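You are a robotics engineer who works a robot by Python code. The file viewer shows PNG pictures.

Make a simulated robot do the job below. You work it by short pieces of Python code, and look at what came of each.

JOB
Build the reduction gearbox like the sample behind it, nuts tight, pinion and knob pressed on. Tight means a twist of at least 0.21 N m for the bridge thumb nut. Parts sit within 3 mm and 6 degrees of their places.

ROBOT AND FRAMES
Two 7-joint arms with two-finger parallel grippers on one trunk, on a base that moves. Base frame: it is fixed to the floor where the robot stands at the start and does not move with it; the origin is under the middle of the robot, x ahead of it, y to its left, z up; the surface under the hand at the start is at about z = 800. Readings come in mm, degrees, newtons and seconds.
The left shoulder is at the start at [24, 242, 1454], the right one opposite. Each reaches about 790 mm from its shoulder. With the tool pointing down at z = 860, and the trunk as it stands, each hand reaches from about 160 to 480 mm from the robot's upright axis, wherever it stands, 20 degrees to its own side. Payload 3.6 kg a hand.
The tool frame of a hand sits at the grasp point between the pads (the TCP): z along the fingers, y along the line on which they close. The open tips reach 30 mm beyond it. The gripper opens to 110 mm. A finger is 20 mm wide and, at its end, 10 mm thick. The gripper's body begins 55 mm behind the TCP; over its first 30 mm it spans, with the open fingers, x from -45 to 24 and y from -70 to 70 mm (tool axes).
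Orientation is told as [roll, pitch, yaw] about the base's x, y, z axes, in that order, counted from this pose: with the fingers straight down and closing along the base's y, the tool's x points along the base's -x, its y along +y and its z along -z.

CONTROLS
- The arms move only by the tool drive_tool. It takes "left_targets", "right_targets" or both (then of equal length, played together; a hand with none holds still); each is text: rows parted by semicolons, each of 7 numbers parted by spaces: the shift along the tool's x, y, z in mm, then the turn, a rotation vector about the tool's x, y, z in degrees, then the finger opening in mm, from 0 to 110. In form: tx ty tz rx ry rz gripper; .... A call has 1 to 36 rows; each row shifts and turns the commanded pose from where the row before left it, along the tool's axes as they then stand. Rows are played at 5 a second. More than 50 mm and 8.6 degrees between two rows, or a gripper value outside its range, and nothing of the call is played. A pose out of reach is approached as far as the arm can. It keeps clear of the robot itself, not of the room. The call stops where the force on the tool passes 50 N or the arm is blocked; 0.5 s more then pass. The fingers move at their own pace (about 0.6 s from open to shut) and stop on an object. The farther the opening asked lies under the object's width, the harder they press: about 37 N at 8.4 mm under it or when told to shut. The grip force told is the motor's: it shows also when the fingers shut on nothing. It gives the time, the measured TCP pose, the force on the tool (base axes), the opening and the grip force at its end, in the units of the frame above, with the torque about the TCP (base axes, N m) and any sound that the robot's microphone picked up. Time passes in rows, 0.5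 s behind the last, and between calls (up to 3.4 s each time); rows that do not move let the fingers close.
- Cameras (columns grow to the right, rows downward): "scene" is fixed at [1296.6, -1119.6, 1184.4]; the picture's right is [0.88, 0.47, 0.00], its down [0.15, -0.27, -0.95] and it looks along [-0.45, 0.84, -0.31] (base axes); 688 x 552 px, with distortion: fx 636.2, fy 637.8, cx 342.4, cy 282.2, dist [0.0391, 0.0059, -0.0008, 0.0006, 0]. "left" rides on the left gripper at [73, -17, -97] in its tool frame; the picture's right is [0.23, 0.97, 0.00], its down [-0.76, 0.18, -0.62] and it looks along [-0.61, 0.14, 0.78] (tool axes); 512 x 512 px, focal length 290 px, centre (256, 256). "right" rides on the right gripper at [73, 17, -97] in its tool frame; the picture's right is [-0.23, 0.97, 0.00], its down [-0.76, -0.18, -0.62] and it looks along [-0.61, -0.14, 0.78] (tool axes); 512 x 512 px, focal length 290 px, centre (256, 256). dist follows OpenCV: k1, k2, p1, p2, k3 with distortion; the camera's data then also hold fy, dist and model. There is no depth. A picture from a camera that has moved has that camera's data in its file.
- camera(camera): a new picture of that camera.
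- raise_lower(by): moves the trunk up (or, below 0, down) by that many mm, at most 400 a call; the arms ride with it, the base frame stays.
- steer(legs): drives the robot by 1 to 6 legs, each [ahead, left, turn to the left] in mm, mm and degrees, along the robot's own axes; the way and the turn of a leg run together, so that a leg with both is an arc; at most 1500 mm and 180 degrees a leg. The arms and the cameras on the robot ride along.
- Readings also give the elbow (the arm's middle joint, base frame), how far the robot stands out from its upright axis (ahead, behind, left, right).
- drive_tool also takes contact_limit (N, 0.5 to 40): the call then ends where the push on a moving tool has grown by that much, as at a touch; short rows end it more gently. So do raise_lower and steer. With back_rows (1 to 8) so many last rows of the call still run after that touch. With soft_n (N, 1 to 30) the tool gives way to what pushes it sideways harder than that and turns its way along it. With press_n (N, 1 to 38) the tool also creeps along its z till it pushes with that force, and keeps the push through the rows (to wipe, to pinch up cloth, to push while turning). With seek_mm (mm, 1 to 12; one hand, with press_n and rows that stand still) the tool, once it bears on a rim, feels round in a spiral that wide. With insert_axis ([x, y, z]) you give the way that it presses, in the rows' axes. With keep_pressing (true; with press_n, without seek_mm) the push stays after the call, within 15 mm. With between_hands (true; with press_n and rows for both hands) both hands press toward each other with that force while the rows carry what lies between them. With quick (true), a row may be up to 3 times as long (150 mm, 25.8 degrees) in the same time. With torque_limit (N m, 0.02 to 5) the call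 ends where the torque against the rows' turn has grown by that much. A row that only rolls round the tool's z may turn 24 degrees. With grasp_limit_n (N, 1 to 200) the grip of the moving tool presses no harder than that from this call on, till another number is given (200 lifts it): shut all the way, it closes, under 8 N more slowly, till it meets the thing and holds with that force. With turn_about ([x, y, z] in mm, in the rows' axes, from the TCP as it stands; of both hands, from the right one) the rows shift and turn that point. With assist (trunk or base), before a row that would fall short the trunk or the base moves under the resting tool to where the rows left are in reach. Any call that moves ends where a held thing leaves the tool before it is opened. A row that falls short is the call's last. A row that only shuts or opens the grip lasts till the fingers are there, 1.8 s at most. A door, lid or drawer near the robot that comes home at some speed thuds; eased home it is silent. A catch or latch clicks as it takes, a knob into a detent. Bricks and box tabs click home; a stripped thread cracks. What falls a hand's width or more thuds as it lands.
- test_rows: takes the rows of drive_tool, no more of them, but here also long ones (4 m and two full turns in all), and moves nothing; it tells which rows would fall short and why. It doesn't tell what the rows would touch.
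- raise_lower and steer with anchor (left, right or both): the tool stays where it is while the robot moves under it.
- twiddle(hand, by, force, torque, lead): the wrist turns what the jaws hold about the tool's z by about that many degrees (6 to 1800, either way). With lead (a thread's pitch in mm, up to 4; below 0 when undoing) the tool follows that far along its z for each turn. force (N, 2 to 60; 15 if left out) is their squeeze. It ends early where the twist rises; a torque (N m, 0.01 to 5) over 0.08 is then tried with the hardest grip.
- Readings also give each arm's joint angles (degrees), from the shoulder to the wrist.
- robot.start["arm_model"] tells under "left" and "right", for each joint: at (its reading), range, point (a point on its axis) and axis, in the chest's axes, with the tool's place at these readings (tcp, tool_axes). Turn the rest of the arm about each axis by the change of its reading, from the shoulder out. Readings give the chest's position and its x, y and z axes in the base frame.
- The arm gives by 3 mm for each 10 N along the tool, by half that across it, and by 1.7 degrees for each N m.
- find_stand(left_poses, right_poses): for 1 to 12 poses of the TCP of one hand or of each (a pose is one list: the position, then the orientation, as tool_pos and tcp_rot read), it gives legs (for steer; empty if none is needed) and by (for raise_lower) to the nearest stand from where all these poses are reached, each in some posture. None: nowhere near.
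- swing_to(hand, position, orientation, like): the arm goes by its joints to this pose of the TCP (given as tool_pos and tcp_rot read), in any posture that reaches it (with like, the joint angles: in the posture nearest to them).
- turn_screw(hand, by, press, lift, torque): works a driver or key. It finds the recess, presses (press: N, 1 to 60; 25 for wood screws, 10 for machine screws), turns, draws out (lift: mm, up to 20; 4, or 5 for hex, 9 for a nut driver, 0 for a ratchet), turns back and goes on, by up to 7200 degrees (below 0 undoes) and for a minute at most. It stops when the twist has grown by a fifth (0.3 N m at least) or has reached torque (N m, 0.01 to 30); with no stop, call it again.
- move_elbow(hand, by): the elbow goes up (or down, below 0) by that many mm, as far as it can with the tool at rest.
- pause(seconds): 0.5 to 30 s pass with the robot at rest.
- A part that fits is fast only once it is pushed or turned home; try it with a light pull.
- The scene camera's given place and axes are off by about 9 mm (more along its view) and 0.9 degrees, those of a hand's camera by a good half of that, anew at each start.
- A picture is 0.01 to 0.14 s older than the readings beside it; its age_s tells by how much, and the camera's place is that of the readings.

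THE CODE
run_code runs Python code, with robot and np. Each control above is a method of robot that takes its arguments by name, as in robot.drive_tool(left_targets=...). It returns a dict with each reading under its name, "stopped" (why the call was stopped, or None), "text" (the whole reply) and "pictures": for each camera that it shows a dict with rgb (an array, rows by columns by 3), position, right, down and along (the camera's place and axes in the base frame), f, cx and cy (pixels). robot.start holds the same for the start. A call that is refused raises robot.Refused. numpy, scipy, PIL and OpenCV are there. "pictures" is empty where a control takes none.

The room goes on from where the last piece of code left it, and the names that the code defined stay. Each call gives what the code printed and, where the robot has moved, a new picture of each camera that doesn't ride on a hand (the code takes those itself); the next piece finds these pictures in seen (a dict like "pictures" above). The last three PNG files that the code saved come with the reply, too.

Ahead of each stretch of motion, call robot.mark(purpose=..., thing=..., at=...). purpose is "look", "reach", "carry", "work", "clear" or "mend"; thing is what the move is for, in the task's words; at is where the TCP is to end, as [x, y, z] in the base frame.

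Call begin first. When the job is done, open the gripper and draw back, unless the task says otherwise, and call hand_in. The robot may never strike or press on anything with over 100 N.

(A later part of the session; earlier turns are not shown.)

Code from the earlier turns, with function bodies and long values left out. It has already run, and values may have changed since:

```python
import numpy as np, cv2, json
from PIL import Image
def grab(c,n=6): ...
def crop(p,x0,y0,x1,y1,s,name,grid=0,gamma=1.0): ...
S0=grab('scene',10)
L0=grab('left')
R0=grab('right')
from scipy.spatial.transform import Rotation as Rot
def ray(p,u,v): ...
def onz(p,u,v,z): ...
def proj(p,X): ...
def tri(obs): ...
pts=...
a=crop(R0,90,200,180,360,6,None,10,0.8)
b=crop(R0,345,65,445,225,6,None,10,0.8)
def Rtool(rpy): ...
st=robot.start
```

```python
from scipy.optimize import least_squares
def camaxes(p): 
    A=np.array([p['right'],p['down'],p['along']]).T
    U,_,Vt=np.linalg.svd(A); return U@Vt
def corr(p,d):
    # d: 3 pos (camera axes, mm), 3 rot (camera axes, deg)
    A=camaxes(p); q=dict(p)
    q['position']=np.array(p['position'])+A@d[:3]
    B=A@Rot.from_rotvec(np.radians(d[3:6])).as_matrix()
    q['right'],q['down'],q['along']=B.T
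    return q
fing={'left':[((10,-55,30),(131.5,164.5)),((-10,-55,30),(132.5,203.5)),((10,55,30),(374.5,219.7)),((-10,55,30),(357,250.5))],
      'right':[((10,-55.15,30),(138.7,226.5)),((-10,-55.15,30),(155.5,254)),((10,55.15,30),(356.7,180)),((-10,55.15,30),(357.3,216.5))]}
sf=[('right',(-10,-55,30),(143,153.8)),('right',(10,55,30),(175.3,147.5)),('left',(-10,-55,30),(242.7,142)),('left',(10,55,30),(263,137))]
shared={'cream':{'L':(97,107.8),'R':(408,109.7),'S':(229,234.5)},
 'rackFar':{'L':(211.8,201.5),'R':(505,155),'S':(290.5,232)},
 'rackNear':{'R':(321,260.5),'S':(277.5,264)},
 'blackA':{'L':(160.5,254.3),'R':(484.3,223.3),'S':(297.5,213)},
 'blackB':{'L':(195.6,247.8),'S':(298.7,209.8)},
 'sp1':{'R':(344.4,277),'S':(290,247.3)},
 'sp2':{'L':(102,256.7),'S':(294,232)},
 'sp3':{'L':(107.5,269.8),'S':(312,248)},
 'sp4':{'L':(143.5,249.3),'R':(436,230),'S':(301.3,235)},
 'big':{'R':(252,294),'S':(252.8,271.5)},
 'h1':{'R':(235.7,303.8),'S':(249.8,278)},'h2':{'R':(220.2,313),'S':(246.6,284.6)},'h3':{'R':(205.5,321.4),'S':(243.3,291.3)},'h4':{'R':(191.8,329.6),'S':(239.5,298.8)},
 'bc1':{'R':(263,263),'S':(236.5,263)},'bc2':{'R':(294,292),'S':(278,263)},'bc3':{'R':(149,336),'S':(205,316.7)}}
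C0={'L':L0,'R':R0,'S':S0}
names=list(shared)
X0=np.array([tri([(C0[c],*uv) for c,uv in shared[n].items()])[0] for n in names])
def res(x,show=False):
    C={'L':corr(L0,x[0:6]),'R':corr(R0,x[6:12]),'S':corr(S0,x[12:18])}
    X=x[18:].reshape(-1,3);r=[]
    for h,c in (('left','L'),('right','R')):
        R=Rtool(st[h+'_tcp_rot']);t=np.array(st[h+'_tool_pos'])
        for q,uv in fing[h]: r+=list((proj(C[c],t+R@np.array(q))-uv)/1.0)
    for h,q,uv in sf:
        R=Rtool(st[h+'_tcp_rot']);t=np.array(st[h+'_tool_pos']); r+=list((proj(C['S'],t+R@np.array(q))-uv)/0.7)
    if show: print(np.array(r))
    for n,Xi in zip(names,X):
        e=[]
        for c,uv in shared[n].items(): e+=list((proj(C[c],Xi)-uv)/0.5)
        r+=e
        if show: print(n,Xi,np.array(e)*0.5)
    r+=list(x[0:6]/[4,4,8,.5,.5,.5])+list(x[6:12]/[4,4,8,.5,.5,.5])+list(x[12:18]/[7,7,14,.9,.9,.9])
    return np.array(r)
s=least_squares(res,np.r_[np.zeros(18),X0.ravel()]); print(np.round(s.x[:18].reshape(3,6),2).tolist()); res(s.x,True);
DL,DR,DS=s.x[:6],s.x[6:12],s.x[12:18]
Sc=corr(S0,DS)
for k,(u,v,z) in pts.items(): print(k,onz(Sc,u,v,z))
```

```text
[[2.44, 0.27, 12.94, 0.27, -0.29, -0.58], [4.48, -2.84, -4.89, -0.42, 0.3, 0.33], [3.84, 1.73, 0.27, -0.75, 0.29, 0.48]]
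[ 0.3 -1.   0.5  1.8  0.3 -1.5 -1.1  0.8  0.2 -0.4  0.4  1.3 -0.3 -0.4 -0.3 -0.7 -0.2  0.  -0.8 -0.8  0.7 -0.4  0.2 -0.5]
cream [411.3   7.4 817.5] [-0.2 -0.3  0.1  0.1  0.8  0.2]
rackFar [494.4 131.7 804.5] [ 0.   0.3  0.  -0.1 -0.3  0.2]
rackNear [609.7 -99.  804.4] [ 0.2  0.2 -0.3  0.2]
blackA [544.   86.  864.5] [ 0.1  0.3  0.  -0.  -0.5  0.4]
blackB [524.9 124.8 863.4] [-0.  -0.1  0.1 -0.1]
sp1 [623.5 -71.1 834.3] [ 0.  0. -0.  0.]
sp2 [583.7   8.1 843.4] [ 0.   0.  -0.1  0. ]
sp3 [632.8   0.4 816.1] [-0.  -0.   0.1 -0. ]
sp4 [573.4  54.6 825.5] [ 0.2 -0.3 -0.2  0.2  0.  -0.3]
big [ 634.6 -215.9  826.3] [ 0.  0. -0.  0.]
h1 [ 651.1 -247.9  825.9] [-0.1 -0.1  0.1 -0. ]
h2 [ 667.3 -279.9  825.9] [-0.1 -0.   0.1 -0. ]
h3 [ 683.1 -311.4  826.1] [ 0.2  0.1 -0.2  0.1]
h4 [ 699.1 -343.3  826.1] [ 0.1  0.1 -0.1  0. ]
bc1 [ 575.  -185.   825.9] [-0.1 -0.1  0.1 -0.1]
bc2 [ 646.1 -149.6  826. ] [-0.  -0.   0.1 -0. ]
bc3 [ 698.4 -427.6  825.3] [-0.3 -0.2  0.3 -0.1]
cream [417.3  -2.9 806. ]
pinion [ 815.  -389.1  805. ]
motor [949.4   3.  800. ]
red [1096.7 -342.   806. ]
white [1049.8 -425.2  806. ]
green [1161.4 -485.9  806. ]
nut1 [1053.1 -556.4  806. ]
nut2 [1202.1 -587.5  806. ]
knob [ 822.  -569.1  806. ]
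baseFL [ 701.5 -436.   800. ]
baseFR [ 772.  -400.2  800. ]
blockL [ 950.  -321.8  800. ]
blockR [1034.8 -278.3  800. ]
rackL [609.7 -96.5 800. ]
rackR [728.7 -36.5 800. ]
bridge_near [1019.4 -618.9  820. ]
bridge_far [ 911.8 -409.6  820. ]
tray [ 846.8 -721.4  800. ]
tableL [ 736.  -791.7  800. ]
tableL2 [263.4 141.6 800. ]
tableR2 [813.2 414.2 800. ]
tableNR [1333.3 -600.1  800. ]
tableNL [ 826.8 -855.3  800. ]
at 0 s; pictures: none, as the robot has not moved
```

```python
TH=26.7
def Rz(d): 
    c,s_=np.cos(np.radians(d)),np.sin(np.radians(d)); return np.array([[c,-s_,0],[s_,c,0],[0,0,1.]])
RT=Rz(TH)
def T2B(p): return RT@np.array(p,float)
def B2T(p): return RT.T@np.array(p,float)
for n,Xi in zip(names,s.x[18:].reshape(-1,3)): print(n,B2T(Xi))
for k,(u,v,z) in pts.items(): print(k,B2T(onz(Sc,u,v,z)))
def pose(p,yaw=0,pitch=0): return [float(v) for v in T2B(p)]+[0,pitch,TH+yaw]
def fs(**k):
    try:
        r=robot.find_stand(**k); return r['text']
    except Exception as e: return 'ERR '+str(e)
print(fs(right_poses=[pose((470,-550,880))]))
print(fs(right_poses=[pose((820,-956,835))]))
print(fs(left_poses=[pose((850,-424,840))]))
print(fs(left_poses=[pose((850,-424,840)),pose((470,-478,870))]))
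print(fs(left_poses=[pose((850,-424,840)),pose((470,-478,870)),pose((610,-150,880))],right_poses=[pose((820,-956,835)),pose((470,-622,880))]))
```

```text
cream [ 370.7 -178.2  817.5]
rackFar [ 500.9 -104.5  804.5]
rackNear [ 500.2 -362.4  804.4]
blackA [ 524.6 -167.6  864.5]
blackB [ 525.  -124.3  863.4]
sp1 [ 525.  -343.7  834.3]
sp2 [ 525.1 -255.   843.4]
sp3 [ 565.5 -284.   816.1]
sp4 [ 536.8 -208.8  825.5]
big [ 469.9 -478.   826.3]
h1 [ 470.3 -514.   825.9]
h2 [ 470.4 -549.9  825.9]
h3 [ 470.3 -585.2  826.1]
h4 [ 470.3 -620.8  826.1]
bc1 [ 430.6 -423.6  825.9]
bc2 [ 509.9 -423.9  826. ]
bc3 [ 431.9 -695.8  825.3]
cream [ 371.5 -190.1  806. ]
pinion [ 553.3 -713.8  805. ]
motor [ 849.5 -423.9  800. ]
red [ 826.1 -798.3  806. ]
white [ 746.8 -851.6  806. ]
green [ 819.2 -955.9  806. ]
nut1 [ 690.8 -970.3  806. ]
nut2 [  810. -1065.   806.]
knob [ 478.7 -877.8  806. ]
baseFL [ 430.8 -704.7  800. ]
baseFR [ 509.9 -704.4  800. ]
blockL [ 704.1 -714.3  800. ]
blockR [ 799.4 -713.5  800. ]
rackL [ 501.4 -360.1  800. ]
rackR [ 634.6 -360.   800. ]
bridge_near [  632.6 -1010.9   820. ]
bridge_far [ 630.5 -775.6  820. ]
tray [  432.4 -1024.9   800. ]
tableL [  301.8 -1038.    800. ]
tableL2 [298.9   8.2 800. ]
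tableR2 [912.6   4.7 800. ]
tableNR [  921.5 -1135.2   800. ]
tableNL [  354.3 -1135.6   800. ]
legs: [[75.0, 0.0, 0.0]]
by: -400.0
legs: [[450.0, -450.0, 0.0], [0.0, 0.0, 60.0]]
by: -300.0
legs: [[300.0, -225.0, 0.0], [0.0, 0.0, -30.0]]
by: -300.0
legs: [[300.0, -225.0, 0.0], [0.0, 0.0, -15.0]]
by: -300.0
legs: None
by: None
at 0 s; pictures: scene
```

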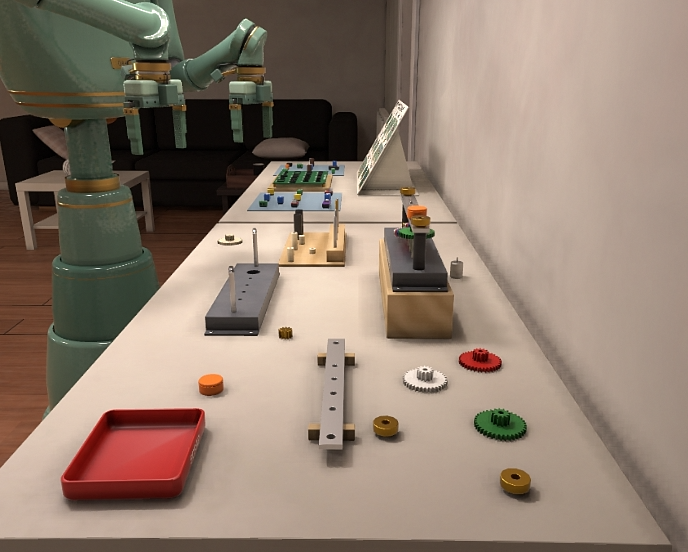

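```python
AM=robot.start['arm_model']
def rodr(ax,ang):
    x,y,z=ax;c=np.cos(ang);s_=np.sin(ang);C=1-c
    return np.array([[c+x*x*C,x*y*C-z*s_,x*z*C+y*s_],[y*x*C+z*s_,c+y*y*C,y*z*C-x*s_],[z*x*C-y*s_,z*y*C+x*s_,c+z*z*C]])
AMn={h:dict(at=np.array(m['at']),pt=np.array(m['point']),ax=np.array([np.array(a)/np.linalg.norm(a) for a in m['axis']]),tcp=np.array(m['tcp']),R=np.array(m['tool_axes']).T,rng=np.array(m['range'])) for h,m in AM.items()}
def fk(h,q,full=False):
    m=AMn[h];R=np.eye(3);t=np.zeros(3);pts_=[];axs=[]
    for i in range(7):
        pts_.append(R@m['pt'][i]+t);axs.append(R@m['ax'][i])
        Ri=rodr(m['ax'][i],np.radians(q[i]-m['at'][i]));ti=m['pt'][i]-Ri@m['pt'][i]
        t=R@ti+t;R=R@Ri
    if full: return R@m['tcp']+t,R@m['R'],np.array(pts_),np.array(axs)
    return R@m['tcp']+t,R@m['R']
def ik(h,p,R,q0,elb_up=0.0,it=80):
    q=np.array(q0,float);rng=AMn[h]['rng']
    for k in range(it):
        pc,Rc,P_,A_=fk(h,q,True)
        e=np.r_[p-pc,200*Rot.from_matrix(R@Rc.T).as_rotvec()]
        J=np.vstack([np.cross(A_,pc-P_).T,200*A_.T])
        if np.linalg.norm(e)<0.05: break
        dq=J.T@np.linalg.solve(J@J.T+25*np.eye(6),e)
        m_=np.abs(dq).max()
        if m_>0.2: dq*=0.2/m_
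        q=np.clip(q+np.degrees(dq),rng[:,0]+2,rng[:,1]-2)
    pc,Rc,P_,A_=fk(h,q,True)
    return q,np.linalg.norm(np.r_[p-pc,200*Rot.from_matrix(R@Rc.T).as_rotvec()]),P_
print(fk('left',AM['right']['at'],True)[0],fk('left',AM['right']['at'],True)[2])
im=S0['rgb'].copy(); im=crop(im,0,0,260,440,3,None,20,0.6)
for z in range(500,1400,100):
    for r_ in (0,100,150,200):
        for sg in (-1,1):
            u,v=proj(Sc,np.array([-2.5,0.7,z])+sg*r_*np.array([0.653,0.757,0]))
            cv2.circle(im,(int((u+.5)*3),int((v+.5)*3)),2,(255,0,0) if r_ else (255,255,0),-1)
    u,v=proj(Sc,[-2.5,0.7,z]); cv2.putText(im,str(z),(int(u*3)+5,int(v*3)),0,0.45,(255,255,0),1)
Image.fromarray(im).save('a.png')
```

```text
[ 380.5  156.3 -396.9] [[  19.5  173.8    0.2]
 [  19.5  241.8    0.2]
 [  88.9  297.3  -29. ]
 [ 264.9  403.7 -108.1]
 [ 317.5  332.7 -147.4]
 [ 378.2  156.3 -206.9]
 [ 378.9  156.3 -261.9]]
at 0 s; pictures: a.png
```

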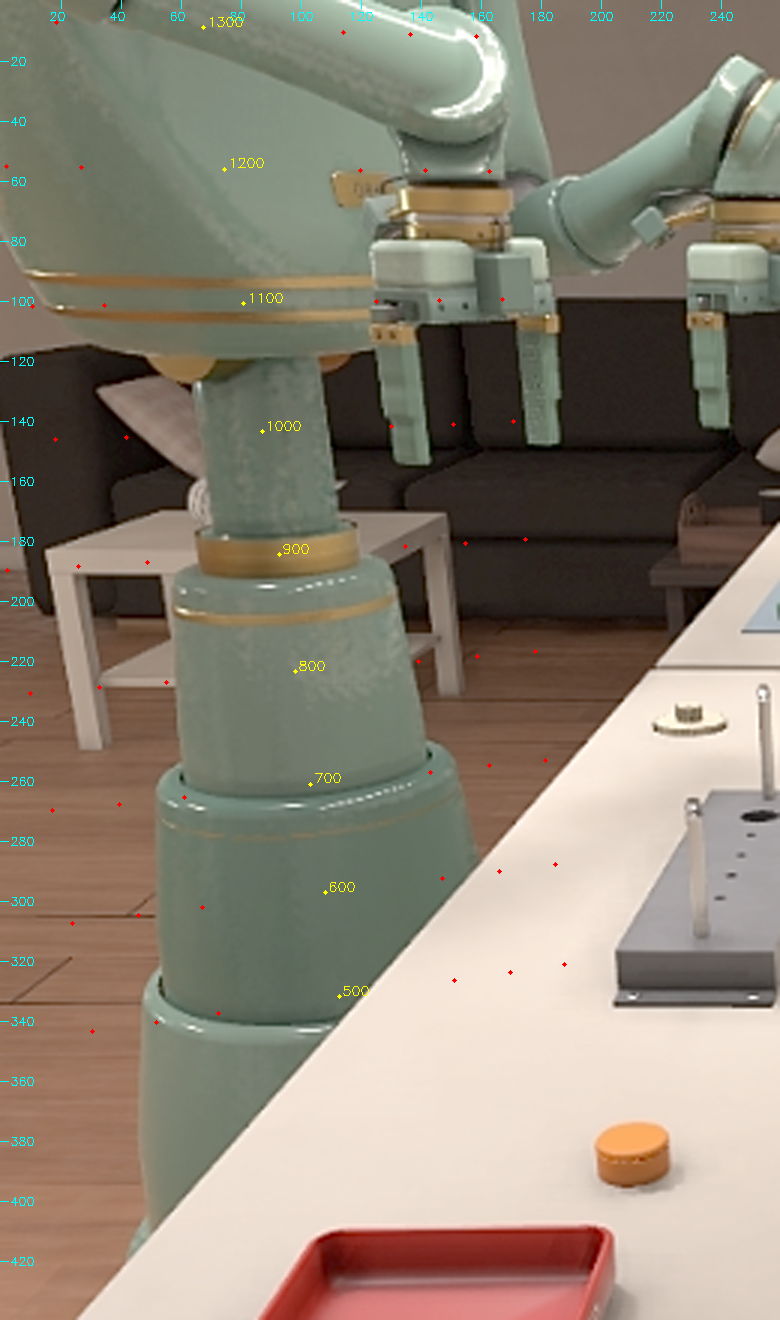

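```python
def chestT(a0,l0,hd,by): return np.array([a0,l0,1453.7+by])+Rz(hd)@np.array([6.4,0,0]),Rz(hd)@Rot.from_euler('y',0.69,degrees=True).as_matrix()
def RtT(yaw,pitch=0): return Rtool([0,pitch,yaw])
rng=np.random.default_rng(0)
def sols(h,stand,p,yaw,pitch=0,n=14):
    c,Rc=chestT(*stand);out=[]
    for i in range(n):
        q0=np.array(AM['right']['at'])+rng.normal(0,1,7)*[15,15,20,15,40,20,60] if i<n//2 else rng.uniform(AMn[h]['rng'][:,0],AMn[h]['rng'][:,1])*[0.6,0.6,1,1,1,1,1]
        q,e,P_=ik(h,Rc.T@(np.array(p)-c),Rc.T@RtT(yaw,pitch),q0)
        if e<1: out.append((q,c+Rc@P_[3]))
    return out
def chain(h,stand,poses,q0):
    c,Rc=chestT(*stand);q=np.array(q0,float)
    for nm,p,yaw in poses:
        q,e,P_=ik(h,Rc.T@(np.array(p)-c),Rc.T@RtT(yaw),q,it=200)
        print('%-9s'%nm,q,'err %.1f'%e,'elbow',c+Rc@P_[3],'dist %.0f'%np.linalg.norm(P_[5]-P_[1]))
LP=[('pre',(700,-400,1050),-60),('motor',(850,-424,853),-90),('pocket',(470,-478,860),-90),('shaft1',(615,-143,900),-90),('h1',(470,-514,900),-90),('shaft4',(615,-323,900),-90),('h4',(470,-622,960),-90),('sp',(525,-344,840),-90),('h4',(470,-622,870),-90),('pillar',(525,-124,870),-90),('stud2',(470,-676,960),-90),('stud2',(470,-676,890),-90),('stud1',(470,-442,890),-90)]
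for stand in [(180,-450,-35,-190),(180,-500,-30,-190),(170,-450,0,-190)]:
    print(stand); chain('left',stand,LP,AM['right']['at'])
    chain('right',stand,[('pinion',(553,-714,833),60),('pocket',(470,-478,870),60),('pocket',(470,-478,870),90)],AM['right']['at'])
```

```text
(180, -450, -35, -190)
pre       [ 130.5   56.2 -145.   111.9  -97.5   74.2 -170. ] err 48.0 elbow [ 613.7 -153.6 1365.4] dist 385
motor     [  77.3   36.  -117.3   44.8  -90.    67.8 -170. ] err 270.4 elbow [ 643.7 -281.2 1188.6] dist 577
pocket    [  86.8   27.6 -134.8  125.5 -142.4   66.  -142.9] err 0.0 elbow [ 644.9 -326.3 1223.7] dist 327
shaft1    [ -39.8  126.4  -37.9  120.7 -130.4    7.1 -170. ] err 0.0 elbow [ 595.2 -125.9 1378.3] dist 348
h1        [ -64.   145.    41.3  130.6 -130.6   56.2 -134. ] err 157.8 elbow [ 638.5 -276.7 1357.9] dist 305
shaft4    [ -58.5  131.7    4.9  124.9 -121.4   34.3 -170. ] err 0.0 elbow [ 632.  -189.  1346.1] dist 330
h4        [ -64.   145.    56.3  118.2 -110.5   64.1 -150.2] err 191.4 elbow [ 636.3 -280.2 1364.3] dist 359
sp        [ -64.   145.     8.8  132.3 -162.    40.4 -119.6] err 111.8 elbow [ 641.6 -264.1 1348. ] dist 297
h4        [ -64.   145.    47.7  116.8 -121.5   54.2 -137.6] err 265.8 elbow [ 637.7 -278.4 1360.5] dist 365
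pillar    [ -17.2  109.8  -61.5  129.4 -162.    25.7 -165. ] err 0.0 elbow [ 544.6  -41.1 1336.7] dist 310
stud2     [  87.9    7.5 -107.7   96.3 -119.9   86.  -170. ] err 0.0 elbow [ 603.1 -435.  1239.5] dist 444
stud2     [  79.9    5.5 -111.7   89.7 -124.2   80.  -169.3] err 0.0 elbow [ 591.9 -439.8 1194.8] dist 467
stud1     [  83.5   40.3 -128.   134.8 -148.5   77.6 -152.3] err 0.0 elbow [ 649.2 -258.6 1214.4] dist 285
pinion    [  82.7   -5.4 -132.5   60.2  -90.    58.5 -170. ] err 201.3 elbow [ 339.8 -795.1 1201.5] dist 548
pocket    [  89.5  -21.  -129.8   82.6 -101.3   59.5 -170. ] err 78.9 elbow [ 370.4 -716.3 1239.4] dist 489
pocket    [  93.   -21.  -133.    83.2  -94.9   54.3 -170. ] err 184.3 elbow [ 371.  -717.9 1255.2] dist 488
(180, -500, -30, -190)
pre       [ 130.7   56.6 -145.   110.6  -96.9   74.4 -170. ] err 71.9 elbow [ 585.5 -165.  1364.9] dist 390
motor     [  76.3   33.7 -116.    40.7  -90.    69.2 -170. ] err 295.1 elbow [ 626.1 -303.9 1183. ] dist 583
pocket    [  86.6   31.7 -136.8  128.9 -146.5   66.6 -147.7] err 0.0 elbow [ 633.8 -313.4 1222.9] dist 312
shaft1    [ -32.   119.9  -38.3  114.4  -90.    15.9 -170. ] err 189.8 elbow [ 545.1 -108.9 1369. ] dist 375
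h1        [ -64.   145.    38.6  133.9 -134.9   56.3 -136.4] err 143.2 elbow [ 622.  -286.6 1356.8] dist 290
shaft4    [ -56.9  139.5   -2.9  122.6 -117.2   22.1 -170. ] err 0.0 elbow [ 611.4 -234.5 1365.6] dist 340
h4        [ -64.   145.    55.5  123.1 -113.8   64.2 -150.9] err 174.7 elbow [ 619.9 -290.9 1363.9] dist 338
sp        [ -64.   142.8    5.8  131.  -162.    37.8 -127.4] err 99.3 elbow [ 623.1 -261.4 1344.4] dist 302
h4        [ -64.   145.    46.5  121.2 -126.2   55.1 -138.1] err 252.0 elbow [ 621.1 -288.9 1360. ] dist 346
pillar    [ -25.2  112.8  -54.8  123.  -154.5   16.4 -170. ] err 0.0 elbow [ 522.2  -75.7 1345.4] dist 338
stud2     [ -64.   145.    58.5  116.4 -110.1   64.9 -153.1] err 225.1 elbow [ 619.4 -291.4 1365.3] dist 366
stud2     [ -64.   145.    51.8  115.9 -118.3   57.3 -143.6] err 278.5 elbow [ 620.4 -290.1 1362.3] dist 368
stud1     [ -64.   145.    26.5  140.  -149.1   54.  -130. ] err 109.8 elbow [ 623.  -282.2 1352.5] dist 261
pinion    [  85.7   -5.6 -135.7   68.4  -90.    54.1 -170. ] err 153.3 elbow [ 371.7 -830.8 1216.2] dist 529
pocket    [  84.5  -21.  -125.8   79.5 -107.9   66.5 -170. ] err 78.5 elbow [ 390.5 -745.9 1216.3] dist 499
pocket    [  90.7  -21.  -131.3   80.7  -97.4   57.6 -170. ] err 182.0 elbow [ 393.2 -749.4 1244.5] dist 495
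(170, -450, 0, -190)
pre       [ 103.4    5.9 -119.2   64.1  -90.    85.1 -170. ] err 152.7 elbow [ 504.2 -201.5 1318.8] dist 540
motor     [  80.2  -11.2 -122.4   16.   -70.5   86.5 -166.3] err 410.2 elbow [ 489.2 -293.2 1193.6] dist 602
pocket    [ 101.6  -18.8 -145.    97.5  -91.6   35.9 -170. ] err 9.6 elbow [ 485.1 -324.5 1295. ] dist 440
shaft1    [ 103.5   38.6 -145.    92.1  -90.4   50.2 -170. ] err 245.5 elbow [ 449.2  -26.8 1296.7] dist 459
h1        [ 103.5  -17.9 -136.2   95.9  -90.    46.2 -170. ] err 32.2 elbow [ 483.9 -323.5 1307.6] dist 446
shaft4    [ 100.    14.5 -139.1   89.5  -90.    51.4 -170. ] err 169.1 elbow [ 502.2 -148.5 1291.8] dist 468
h4        [  98.   -21.  -119.3   76.3  -93.8   71.3 -170. ] err 105.0 elbow [ 477.5 -343.8 1285.5] dist 508
sp        [  99.4    3.5 -145.   101.4  -99.5   33.5 -170. ] err 77.5 elbow [ 508.3 -205.8 1287.2] dist 426
h4        [  84.8  -21.  -128.    67.3  -98.2   65.2 -170. ] err 125.5 elbow [ 475.6 -341.5 1216.9] dist 532
pillar    [ 106.7   46.1 -145.   107.   -97.3   42.7 -170. ] err 224.1 elbow [ 422.     4.9 1303.6] dist 405
stud2     [  92.1  -21.  -116.4   62.6  -97.8   78.8 -170. ] err 182.3 elbow [ 478.  -344.4 1257.9] dist 543
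stud2     [  81.7  -21.  -123.3   56.6 -101.4   73.6 -170. ] err 199.7 elbow [ 472.4 -342.8 1203.8] dist 556
stud1     [ 107.   -12.1 -143.9  107.   -96.4   36.2 -170. ] err 0.3 elbow [ 491.9 -290.3 1325.6] dist 404
pinion    [  96.8   32.6 -145.    99.9 -104.5   38.4 -170. ] err 65.7 elbow [ 468.8 -845.6 1269. ] dist 431
pocket    [  94.6    1.5 -135.2  107.4 -115.9   53.6 -145.2] err 0.0 elbow [ 509.  -679.1 1264.5] dist 403
pocket    [ 100.1   -4.7 -141.8  107.4 -108.7   43.3 -170. ] err 0.0 elbow [ 505.  -648.1 1291.5] dist 403
at 0 s; pictures: none, as the robot has not moved
```

```python
qL0=[67,36,-99,102,-10,-86,0]
for stand in [(180,-450,-35,-190),(180,-500,-30,-190),(170,-450,0,-190)]:
    print(stand); chain('left',stand,LP,qL0)
    chain('right',stand,[('pinion',(553,-714,833),-45),('pocket',(470,-478,870),-45),('pocket',(470,-478,870),-90)],AM['right']['at'])
RP=[('white',(747,-852,838),-30),('h1',(470,-514,870),-90),('red',(826,-798,838),-30),('green',(819,-956,838),-30),('h4',(470,-622,900),-90),('bridge',(632,-893,840),-90),('top',(470,-560,915),-90),('nut1',(691,-970,833),0),('stud1',(470,-442,925),0),('nut2',(810,-1065,833),0),('stud2',(470,-676,925),0),('knob',(479,-878,833),0),('h4',(470,-622,930),-90)]
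for stand in [(180,-720,35,-190),(180,-760,30,-190)]:
    print(stand); chain('right',stand,RP,AM['right']['at'])
```

```text
.3  111.9  133.1 -152.2   77.4] err 0.0 elbow [ 599.1 -151.9 1130.3] dist 385
motor     [  45.3   21.4   -9.6   44.4   56.5 -107.9  -29.2] err 0.0 elbow [ 587.4 -306.6 1075.8] dist 578
pocket    [  -9.6    0.6  -20.9  125.5   63.1 -155.5   30.7] err 0.0 elbow [ 311.9 -256.3  951.8] dist 327
shaft1    [ -23.6   23.4   43.3  120.7   96.1 -147.6  -16.6] err 0.0 elbow [ 343.6  -95.5 1001.4] dist 348
h1        [  15.3   20.8  -45.7  125.1  100.7 -162.    75.4] err 0.0 elbow [ 470.1 -246.5  979.4] dist 329
shaft4    [  -7.8   29.1    6.6  124.8   97.6 -153.3   22. ] err 0.0 elbow [ 419.4 -133.8  991.3] dist 330
h4        [  42.2   11.1  -59.7  109.3  114.3 -157.5   87.5] err 0.0 elbow [ 538.  -362.8 1040.7] dist 395
sp        [ -19.4   34.2  -10.7  129.8   70.3 -123.4   16.9] err 0.0 elbow [ 386.3  -90.8 1008.6] dist 308
h4        [  16.9   -1.9  -40.6  100.3   71.9 -150.2   50.8] err 0.0 elbow [ 411.6 -352.8  971.1] dist 430
pillar    [-59.6  31.7  38.6 129.4  79.1 -99.1 -29. ] err 0.0 elbow [ 270.2    1.1 1116.9] dist 310
stud2     [  41.6   -0.   -54.9   96.3  108.2 -160.7   82.3] err 0.0 elbow [ 503.9 -410.9 1038.9] dist 444
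stud2     [  26.5   -6.9  -44.2   89.6   73.9 -147.4   53.3] err 0.0 elbow [ 431.7 -401.6  996.2] dist 467
stud1     [  -2.6   23.6  -31.3  134.8   93.1 -162.    61.8] err 0.0 elbow [ 410.5 -180.6  970.8] dist 285
pinion    [  64.1    2.8  -94.9   60.1 -135.7   85.6 -133.1] err 0.0 elbow [ 298.9 -811.5 1121.5] dist 549
pocket    [  60.8  -13.6 -101.8   81.9 -148.7   99.2  -99.9] err 0.0 elbow [ 329.  -725.5 1111.1] dist 492
pocket    [  54.2  -12.7  -95.3   81.9 -159.8  107.4  -62.4] err 0.0 elbow [ 313.2 -720.  1084.5] dist 492
(180, -500, -30, -190)
pre       [  42.2   55.4  -31.1  110.7  130.4 -147.8   67.8] err 0.0 elbow [ 572.5 -160.9 1138.3] dist 390
motor     [  48.2   21.9  -15.1   40.1   58.7 -104.5  -34.6] err 0.0 elbow [ 581.1 -326.2 1087.1] dist 584
pocket    [  -9.1   12.1  -24.5  128.8   71.8 -152.9   33.8] err 0.0 elbow [ 327.8 -244.   956.1] dist 312
shaft1    [ -29.1   36.1   39.1  114.2   93.8 -129.8  -26.4] err 0.0 elbow [ 336.1  -81.4 1043.1] dist 376
h1        [  13.4   25.7  -45.8  129.4   98.6 -157.5   68.1] err 0.0 elbow [ 454.1 -244.7  985.1] dist 310
shaft4    [  -8.5   37.5    4.6  122.6   94.8 -140.6   11.2] err 0.0 elbow [ 410.3 -132.1 1016.2] dist 340
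h4        [  42.9   15.4  -63.2  115.9  115.  -154.3   85.2] err 0.0 elbow [ 539.7 -361.6 1044.6] dist 369
sp        [ -20.7   42.   -10.4  129.1   71.6 -115.4   10.2] err 0.0 elbow [ 374.5  -96.8 1033.9] dist 311
h4        [  15.4    3.4  -44.1  106.7   77.6 -152.3   52.3] err 0.0 elbow [ 408.6 -355.   966.6] dist 405
pillar    [-60.5  38.9  40.1 123.   82.5 -94.3 -36.2] err 0.0 elbow [ 262.7  -25.5 1132.7] dist 338
stud2     [  43.3    5.4  -61.   103.9  111.4 -156.3   81.9] err 0.0 elbow [ 518.  -411.4 1043.1] dist 416
stud2     [  25.1   -1.8  -48.9   97.3   81.4 -151.1   57.1] err 0.0 elbow [ 433.8 -403.9  988.2] dist 440
stud1     [  -6.2   27.6  -27.9  137.5   89.4 -155.5   50.1] err 0.0 elbow [ 382.5 -185.   979.8] dist 273
pinion    [  62.9    5.3  -94.9   68.3 -139.5   87.6 -122.9] err 0.0 elbow [ 320.7 -860.  1115.3] dist 529
pocket    [  58.8  -17.6 -101.3   78.4 -150.7  100.6  -95.3] err 0.0 elbow [ 352.2 -738.2 1106.5] dist 502
pocket    [  52.3  -16.7  -95.    78.4 -162.   108.5  -57.8] err 0.0 elbow [ 336.1 -733.7 1081.2] dist 502
(170, -450, 0, -190)
pre       [  60.6   -5.5  -32.6   64.   100.4 -161.3   47.9] err 0.0 elbow [ 475.7 -253.6 1130.3] dist 540
motor     [ 65.8 -10.1 -46.4  18.4  50.7 -85.2 -38.6] err 116.7 elbow [ 479.6 -283.6 1154.2] dist 602
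pocket    [  14.7   -6.7  -47.7   97.5   64.8 -145.8   18.6] err 0.0 elbow [ 289.4 -266.3  970.3] dist 440
shaft1    [  24.2   19.    -8.1   92.2   82.7 -148.1  -20.7] err 0.0 elbow [ 340.7 -110.6 1003.5] dist 458
h1        [  22.5   -9.9  -53.5   95.8   81.1 -157.    37. ] err 0.0 elbow [ 325.  -284.9  988.7] dist 446
shaft4    [  30.6    6.5  -29.2   89.3   80.1 -146.9    0.8] err 0.0 elbow [ 373.5 -187.2 1006.4] dist 468
h4        [  49.2  -21.   -71.4   75.9   93.6 -137.2   44.2] err 0.2 elbow [ 412.8 -345.9 1084.3] dist 509
sp        [  30.8   23.2  -58.2  101.3   79.  -120.6    9.5] err 0.0 elbow [ 358.1 -108.  1015. ] dist 426
h4        [  40.5  -21.   -73.3   65.4   72.6 -118.6   25.6] err 0.2 elbow [ 382.3 -346.2 1053. ] dist 537
pillar    [  21.7   55.1  -41.1  109.1   87.9 -105.8  -17.9] err 0.0 elbow [ 286.1   36.6 1090.2] dist 396
stud2     [  68.1  -21.   -89.9   60.2  102.5 -109.1   34.2] err 85.8 elbow [ 455.1 -347.3 1155.8] dist 549
stud2     [  56.9  -21.   -90.    52.    88.8 -103.4   25.7] err 104.4 elbow [ 429.1 -347.3 1107.4] dist 565
stud1     [  58.2   15.4  -91.4  107.    92.2 -109.1   37.1] err 0.0 elbow [ 455.6 -153.4 1097.2] dist 404
pinion    [  56.7   50.5  -90.    99.9 -140.3   81.3 -103.6] err 0.0 elbow [ 379.3 -913.6 1140.2] dist 431
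pocket    [  58.5   18.7  -94.9  107.4 -155.9  103.1  -75.8] err 0.0 elbow [ 452.6 -764.2 1099.4] dist 403
pocket    [  53.4   18.9  -89.3  107.4 -162.   108.9  -36.6] err 0.0 elbow [ 438.6 -765.  1079.7] dist 403
(180, -720, 35, -190)
white     [  54.3   65.7  -85.4   87.7 -124.8   71.9 -109.6] err 0.0 elbow [  599.3 -1053.8  1173.8] dist 473
h1        [  53.7   11.5  -83.5   92.3 -161.3  109.   -11.3] err 0.0 elbow [ 564.5 -786.9 1078.8] dist 458
red       [  60.2   48.8  -83.7   59.3 -120.8   77.4 -125.5] err 0.0 elbow [ 625.4 -966.3 1151.4] dist 550
green     [  51.8   67.5  -80.9   65.3 -111.3   69.8 -137. ] err 0.0 elbow [  594.3 -1063.2  1175.6] dist 537
h4        [  53.7   30.1  -85.6  119.  -162.   113.    -5.2] err 0.0 elbow [ 602.3 -879.4 1094.2] dist 355
bridge    [  36.9   79.1  -78.7  114.5 -137.7   67.4  -30.4] err 0.0 elbow [  558.3 -1117.5  1197.1] dist 374
top       [  56.6   19.8  -82.9  108.1 -160.8  116.3   -8.9] err 0.0 elbow [ 592.3 -822.2 1096.7] dist 400
nut1      [  51.5   84.   -95.2   99.9 -119.3   55.5 -137.9] err 0.0 elbow [  553.8 -1128.3  1222.7] dist 431
stud1     [  68.2    0.4  -89.1   78.5 -145.   104.3  -99.1] err 0.0 elbow [ 560.6 -715.3 1144.6] dist 502
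nut2      [  56.1   74.6  -97.1   58.3  -90.3   59.7 -170. ] err 42.8 elbow [  580.9 -1092.   1197.8] dist 552
stud2     [  65.9   39.4  -97.8  131.4 -152.3  103.4  -82.9] err 0.0 elbow [ 632.2 -912.9 1151.6] dist 301
knob      [  66.9   71.4 -132.3  136.3 -162.    68.3  -76.8] err 31.7 elbow [  588.9 -1081.2  1197.5] dist 278
h4        [  66.4   30.4  -94.2  122.2 -150.1  106.1    4.6] err 0.0 elbow [ 627.2 -863.7 1145.3] dist 342
(180, -760, 30, -190)
white     [  58.3   52.5  -85.3   80.4 -128.8   78.2 -111.5] err 0.0 elbow [  595.  -1064.9  1151.8] dist 496
h1        [  55.    -1.5  -82.9   76.1 -160.5  107.2  -18.4] err 0.0 elbow [ 525.6 -796.9 1085.4] dist 509
red       [  63.4   32.6  -83.    44.5 -123.8   80.8 -130.5] err 0.0 elbow [ 610.9 -956.4 1139.6] dist 577
green     [  56.8   55.3  -80.5   60.  -118.8   76.  -136.6] err 0.0 elbow [  590.4 -1079.3  1155.6] dist 549
h4        [  55.1   18.2  -84.5  107.  -162.   114.7  -12. ] err 0.0 elbow [ 574.7 -891.8 1088.2] dist 404
bridge    [  40.4   66.2  -74.9  110.  -143.2   80.4  -35.8] err 0.0 elbow [  549.3 -1142.2  1151.8] dist 392
top       [  58.     7.7  -82.4   94.2 -160.8  115.9  -15.6] err 0.0 elbow [ 559.9 -835.  1098. ] dist 451
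nut1      [  56.8   72.8  -94.7   97.5 -124.7   64.6 -137. ] err 0.0 elbow [  553.1 -1157.7  1194.8] dist 440
stud1     [  69.9  -14.7  -90.7   57.  -140.2  100.  -107.7] err 0.0 elbow [ 507.7 -725.6 1159.2] dist 555
nut2      [  69.3   64.3 -110.6   57.7  -91.    60.4 -170. ] err 22.2 elbow [  583.7 -1116.8  1195.8] dist 554
stud2     [  78.7   25.3 -108.   120.4 -138.4   90.9  -77.5] err 0.0 elbow [ 624.8 -907.4 1194.2] dist 350
knob      [  68.9   58.4 -127.3  132.2 -161.9   72.7  -78.4] err 0.0 elbow [  591.7 -1094.   1179.2] dist 297
h4        [  64.8   18.7  -90.2  110.  -151.5  110.    -4.3] err 0.0 elbow [ 597.  -881.8 1130.7] dist 392
at 0 s; pictures: none, as the robot has not moved
```

```python
Lc=corr(L0,DL);Rc_=corr(R0,DR)
for nm,p,u,v in [('R leg top',Rc_,338,12),('R leg mid',Rc_,134,206),('R leg far',Rc_,48,178),('L leg1',Lc,287,26),('L leg2',Lc,312,180)]:
    print(nm,B2T(onz(p,u,v,0)))
def ona(p,u,v,a):
    o,d=ray(p,u,v);o=B2T(o);d=B2T(d);return o+d*(a-o[0])/d[0]
def onl(p,u,v,l):
    o,d=ray(p,u,v);o=B2T(o);d=B2T(d);return o+d*(l-o[1])/d[1]
print('block top',onl(Sc,387,294.5,-714),onl(Sc,453,294.5,-714))
print('sample base top',onl(Sc,392.7,272.3,-696),onl(Sc,446.5,272.3,-696))
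print('nut near',onl(Sc,420,217,-676),'nut far',onl(Sc,407.5,188,-442),'knob',onl(Sc,416.5,207.3,-622))
print('stud top',onl(Sc,230.3,265.8,-676),onl(Sc,253.8,228,-442),'foot',B2T(onz(Sc,233.5,311,826)),B2T(onz(Sc,255.7,265.5,826)))
print('motor',B2T(onz(Sc,456,276,800)),onl(Sc,456.3,261.5,-424),onl(Sc,457,256.5,-424))
print('brass',onl(Sc,336.3,198.5,-203),'steel',onl(Sc,335,215,-323))
crop(R0,0,0,512,300,2,'a.png',20,0.7)
```

```text
R leg top [358.9 -43.7   0. ]
R leg mid [  358.6 -1077.6     0. ]
R leg far [   49.9 -1239.8     0. ]
L leg1 [363.7  73.5   0. ]
L leg2 [877.7  91.3   0. ]
block top [ 703.8 -714.   867.6] [ 799.  -714.   867.7]
sample base top [ 712.5 -696.   895.5] [ 790.8 -696.   895.5]
nut near [ 751.5 -676.   973.1] nut far [ 751.2 -442.   972.1] knob [ 751.2 -622.   975.7]
stud top [ 470.6 -676.   899.1] [ 470.1 -442.   898.9] foot [ 470.5 -674.3  826. ] [ 469.6 -440.1  826. ]
motor [ 849.5 -423.9  800. ] [ 848.6 -424.   828.9] [ 849.4 -424.   838.7]
brass [ 615.4 -203.   905.5] steel [ 616.2 -323.   896. ]
at 0 s; pictures: a.png
```

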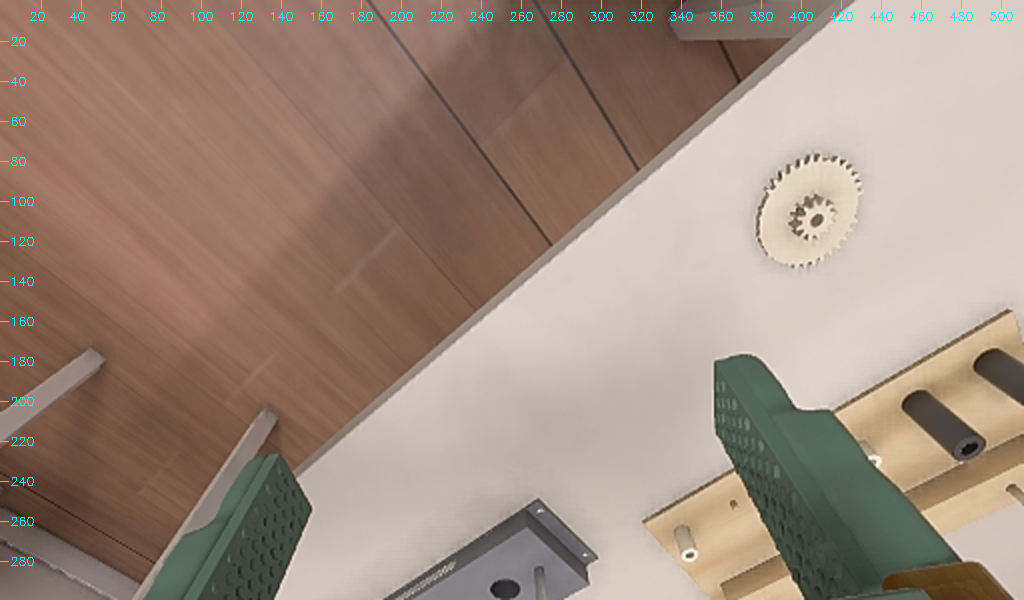

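```python
LOG=[];ST=dict(robot.start)
def upd(r,quiet=False):
    global ST
    for k,v in r.items():
        if k not in('pictures','text'): ST[k]=v
    LOG.append({k:v for k,v in r.items() if k!='pictures'})
    if not quiet: brief(r)
    return r
def hpose(h):
    return B2T(ST[h+'_tool_pos']),RT.T@Rtool(ST[h+'_tcp_rot'])
def brief(r):
    print('t',r.get('t'),'stopped:',r.get('stopped'))
    for h in('left','right'):
        if h+'_tool_pos' in r:
            e=np.array(r[h+'_tcp_rot'])-[0,0,TH]
            print(' ',h,'T',B2T(r[h+'_tool_pos']),'rot',e,'F',B2T(r[h+'_wrist_force']),'M',np.round(B2T(r[h+'_torque']),2).tolist(),'open',r[h+'_opening'],'g',r[h+'_grasp_force'],'q',r[h+'_joint angles'],'elb',B2T(r[h+'_elbow']))
    known={'stopped','text','t','pictures','robot x, y, heading','stands out','chest position','chest axes','trunk travel left (down, up)'}
    ex={k:v for k,v in r.items() if k not in known and not k.startswith(('left_','right_'))}
    if ex: print('  extra',ex)
def basepose():
    x,y,hd=ST['robot x, y, heading'];p=B2T([x,y,0]);return p[0],p[1],hd-TH
def leg_to(a,l,turn=0):
    a0,l0,hd=basepose();d=Rz(hd).T@np.array([a-a0,l-l0,0]);return [round(float(d[0]),1),round(float(d[1]),1),turn]
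PICS={}
def snap(name,c,n=4):
    p=grab(c,n);p['cam']=c
    if c!='scene':
        p['tpos']=np.array(ST[c+'_tool_pos']);p['trot']=np.array(ST[c+'_tcp_rot']);p['open']=ST[c+'_opening']
        R=Rtool(p['trot']);p['off']=R.T@(p['position']-p['tpos'])
    PICS[name]=p;return p
robot.mark(purpose='reach',thing='motor',at=[float(v) for v in T2B([850,-424,853])])
lg=leg_to(30,-300,-8);print(lg)
r=upd(robot.steer(legs=[lg]));print(r['text']);print(basepose())
a=snap('L1','left');b=snap('R1','right');print(a['off'],b['off'])
crop(a,0,0,512,400,2,'a.png',20);crop(b,0,0,512,400,2,'b.png',20);
```

```text
[165.0, -254.7, -8]
t 2.3 stopped: None
  left T [ 413.7 -385.6 1043. ] rot [  0.1   0.  -34.4] F [ 0.   0.7 -0.9] M [-0.04, 0.02, -0.02] open 110.0 g 0.1 q [10.2, -5.7, -9.5, 101.8, 54.8, -146.7, 67.8] elb [ 213.9 -194.2 1153.4]
  right T [ 235.7 -650.1 1051.9] rot [  0.1   0.1 -34.4] F [-1.1 -0.1 -0.2] M [0.02, 0.01, 0.02] open 110.3 g 0.0 q [67.2, 36.4, -99.4, 102.1, -139.3, 85.6, -133.6] elb [   4.4 -787.4 1341.7]
t: 2.3
left_tool_pos: [542.9, -158.6, 1043.0]
left_tcp_rot: [0.1, 0.0, -7.7]
left_wrist_force: [-0.3, 0.6, -0.9]
left_torque: [-0.04, 0.0, -0.02]
left_opening: 110.0
left_grasp_force: 0.1
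left_joint angles: [10.2, -5.7, -9.5, 101.8, 54.8, -146.7, 67.8]
left_elbow: [278.4, -77.4, 1153.4]
right_tool_pos: [502.7, -474.9, 1051.9]
right_tcp_rot: [0.1, 0.1, -7.7]
right_wrist_force: [-0.9, -0.6, -0.2]
right_torque: [0.01, 0.02, 0.02]
right_opening: 110.3
right_grasp_force: 0.0
right_joint angles: [67.2, 36.4, -99.4, 102.1, -139.3, 85.6, -133.6]
right_elbow: [357.7, -701.5, 1341.7]
trunk travel left (down, up): [-567.0, 196.0]
robot x, y, heading: [142.7, -268.4, -7.7]
stands out: [440.0, 303.0, 300.0, 471.0]
chest position: [150.6, -268.5, 1454.2]
chest axes: [[0.9908, -0.1346, -0.0123], [0.1346, 0.9909, 0.0004], [0.0122, -0.0021, 0.9999]]
(np.float64(6.8868778858757755), np.float64(-303.89870172968), -34.4)
[ 72.9 -17.9 -97.6] [ 72.7  16.1 -96.5]
at 2 s; pictures: scene, a.png, b.png
```

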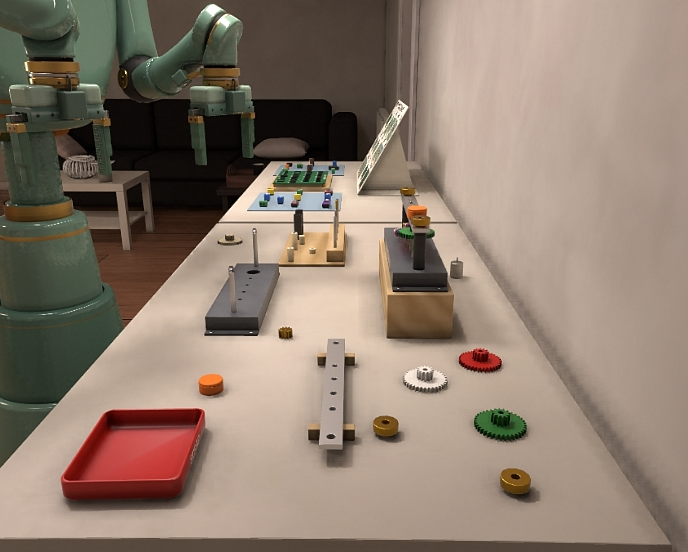

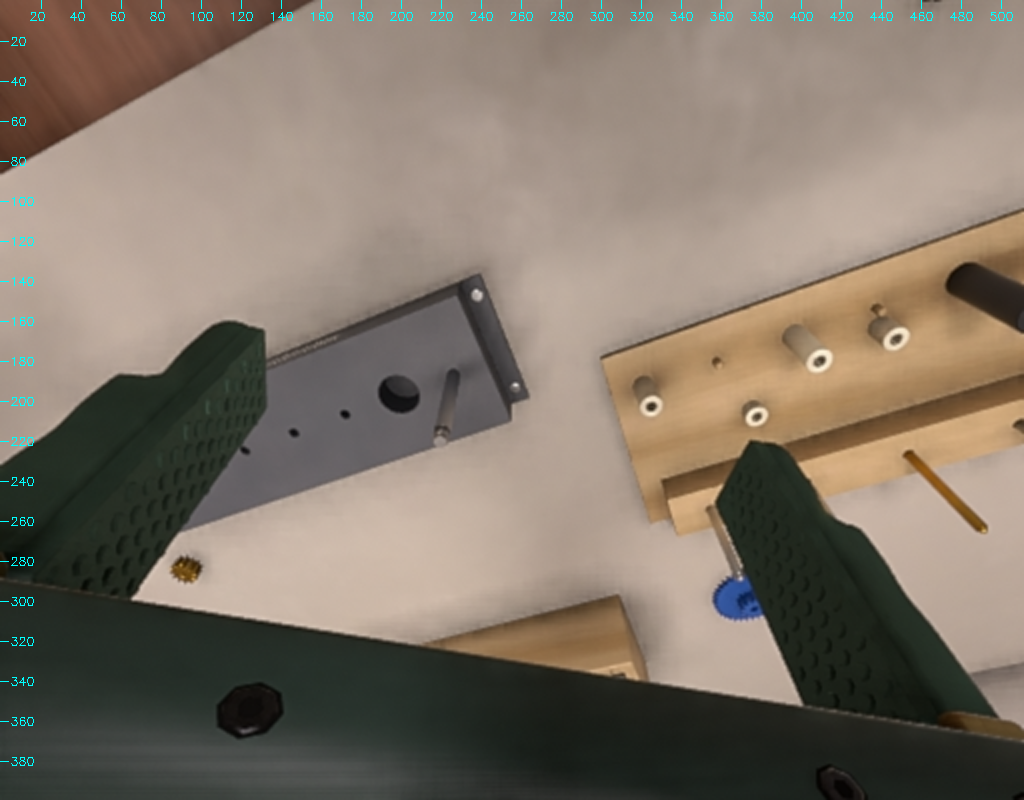

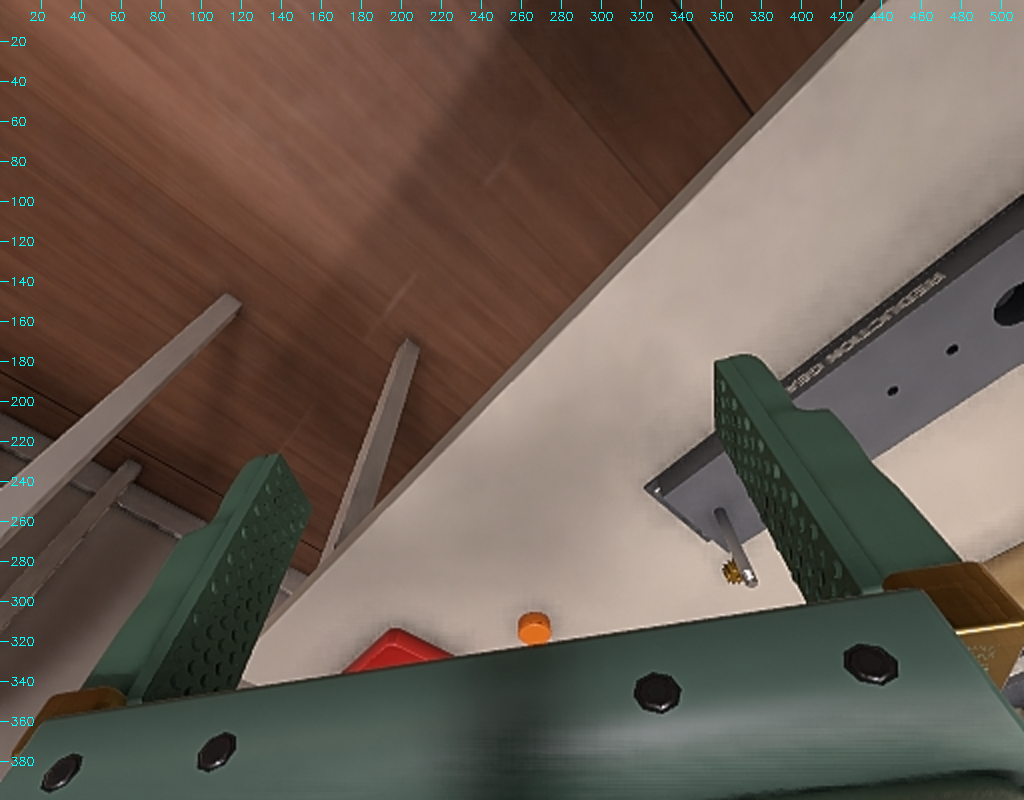

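```python
L1c=corr(PICS['L1'],DL)
print('blue',B2T(onz(L1c,370,298,806)),'pinion',B2T(onz(L1c,92.5,284,808)),'pocket',B2T(onz(L1c,199,196,826)),'block',B2T(onz(L1c,309,297.5,800)),'table back',B2T(onz(L1c,500,332,800)))
lg=leg_to(172,-430,0);print(lg)
r=upd(robot.steer(legs=[lg]));print(basepose(),ST['stands out'])
a=snap('L2','left');b=snap('R2','right');print(a['off'],b['off'])
crop(a,0,0,512,400,2,'a.png',20);crop(b,0,0,512,400,2,'b.png',20);
```

```text
blue [ 734.  -313.7  806. ] pinion [ 550.9 -709.5  808. ] pocket [ 469.8 -478.3  826. ] block [ 705.2 -405.6  800. ] table back [ 912.9 -105.   800. ]
[207.5, -10.8, 0]
t 5.3 stopped: None
  left T [ 579.1 -511.5 1043.6] rot [  0.   -0.1 -34.4] F [0.  0.5 1.3] M [-0.07, -0.02, 0.0] open 110.0 g 0.2 q [10.1, -5.6, -9.5, 101.8, 54.9, -146.6, 67.8] elb [ 377.6 -318.5 1150.8]
  right T [ 400.8 -774.4 1052.2] rot [  0.    0.  -34.4] F [ 0.2 -0.4  0.3] M [-0.01, -0.0, -0.01] open 110.3 g 0.0 q [67.2, 36.4, -99.5, 102.1, -139.3, 85.6, -133.6] elb [ 166.3 -915.3 1340.2]
(np.float64(175.0128580259556), np.float64(-429.20179347899597), -34.5) [439.0, 295.0, 300.0, 471.0]
[ 73.7 -17.1 -98.7] [ 72.   15.8 -96.9]
at 5 s; pictures: scene, a.png, b.png
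```

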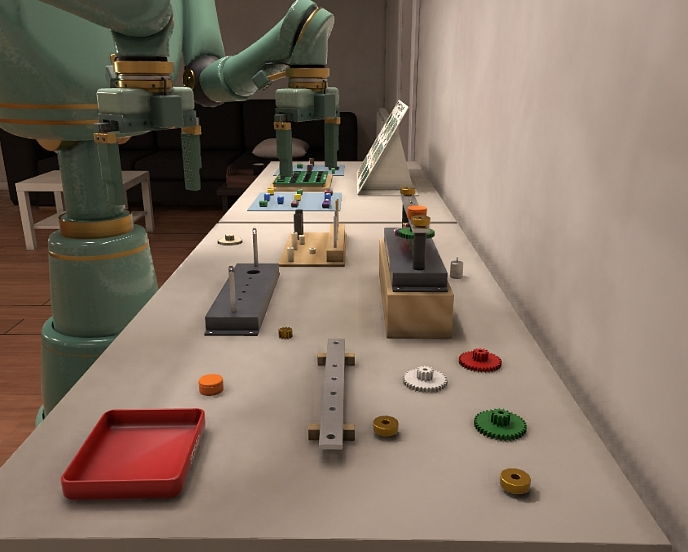

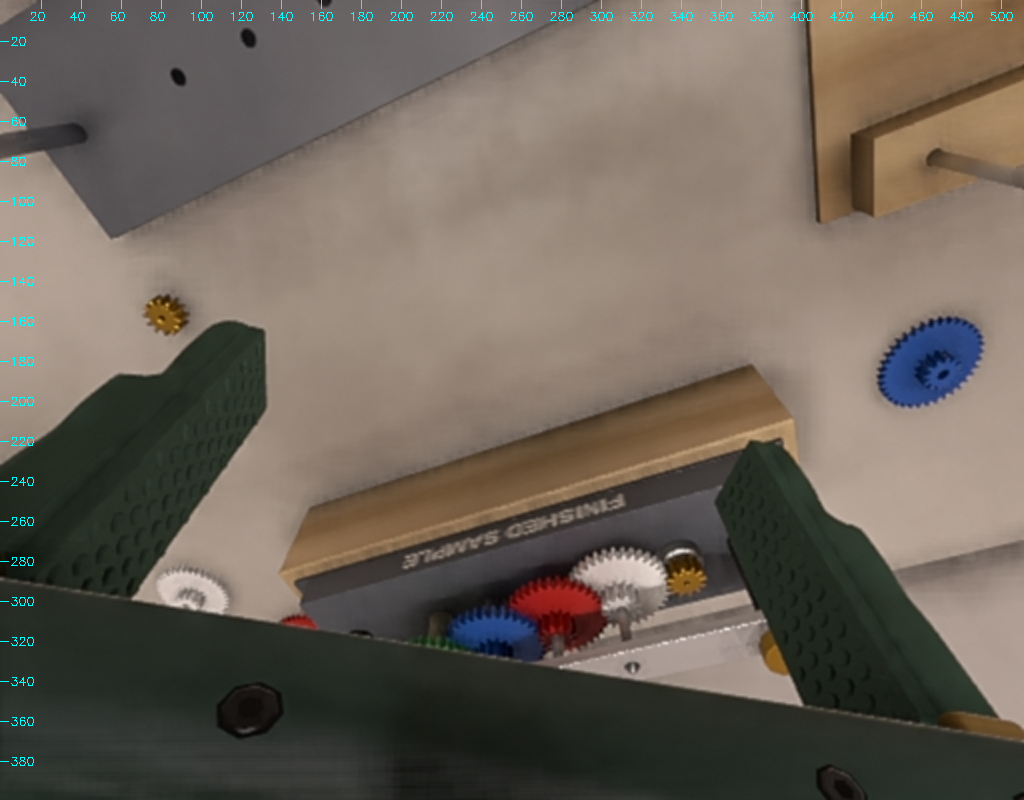

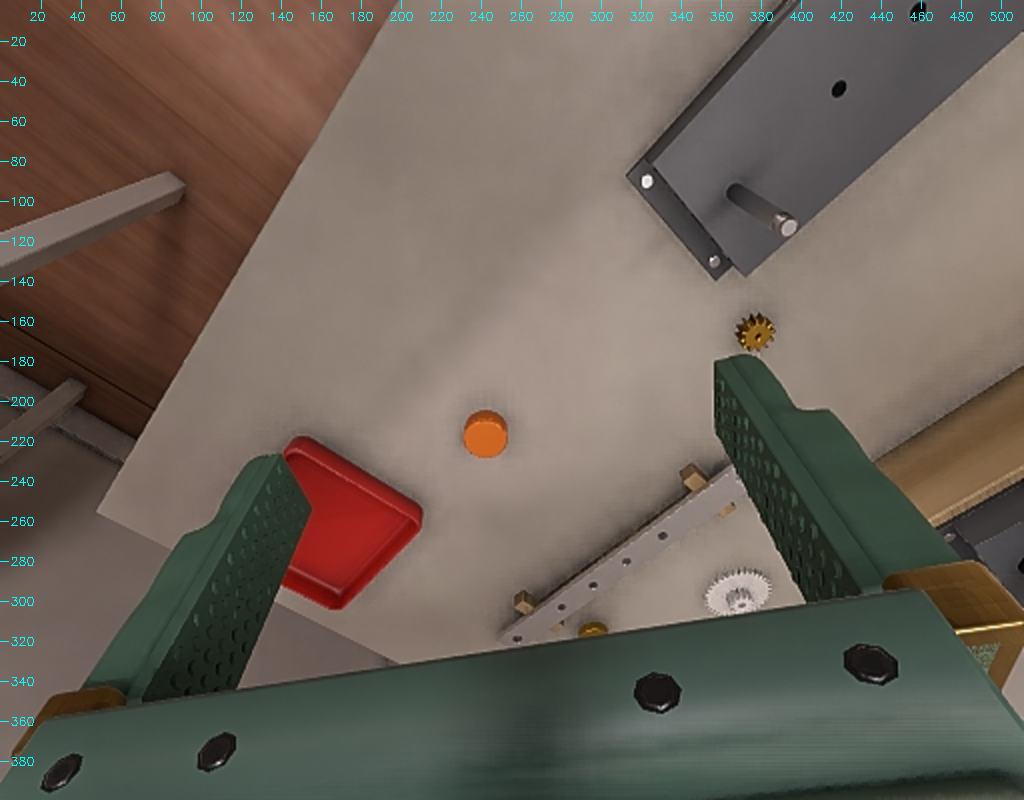

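```python
L2=snap('L2','left',12);R2=snap('R2','right',12)
crop(L2,195,240,405,345,6,'a.png',10,0.8)
a=crop(L2,430,150,500,210,8,None,10,0.8); b=crop(L2,55,130,125,190,8,None,10,0.8)
c=crop(R2,345,135,415,195,8,None,10,0.8); d=crop(R2,335,265,405,325,8,None,10,0.8)
Image.fromarray(np.vstack([np.hstack([a,b]),np.hstack([c,d])])).save('b.png')
a=crop(S0,450,340,540,450,10,'c.png',10,0.8)
```

```text
at 5 s; pictures: a.png, b.png, c.png
```

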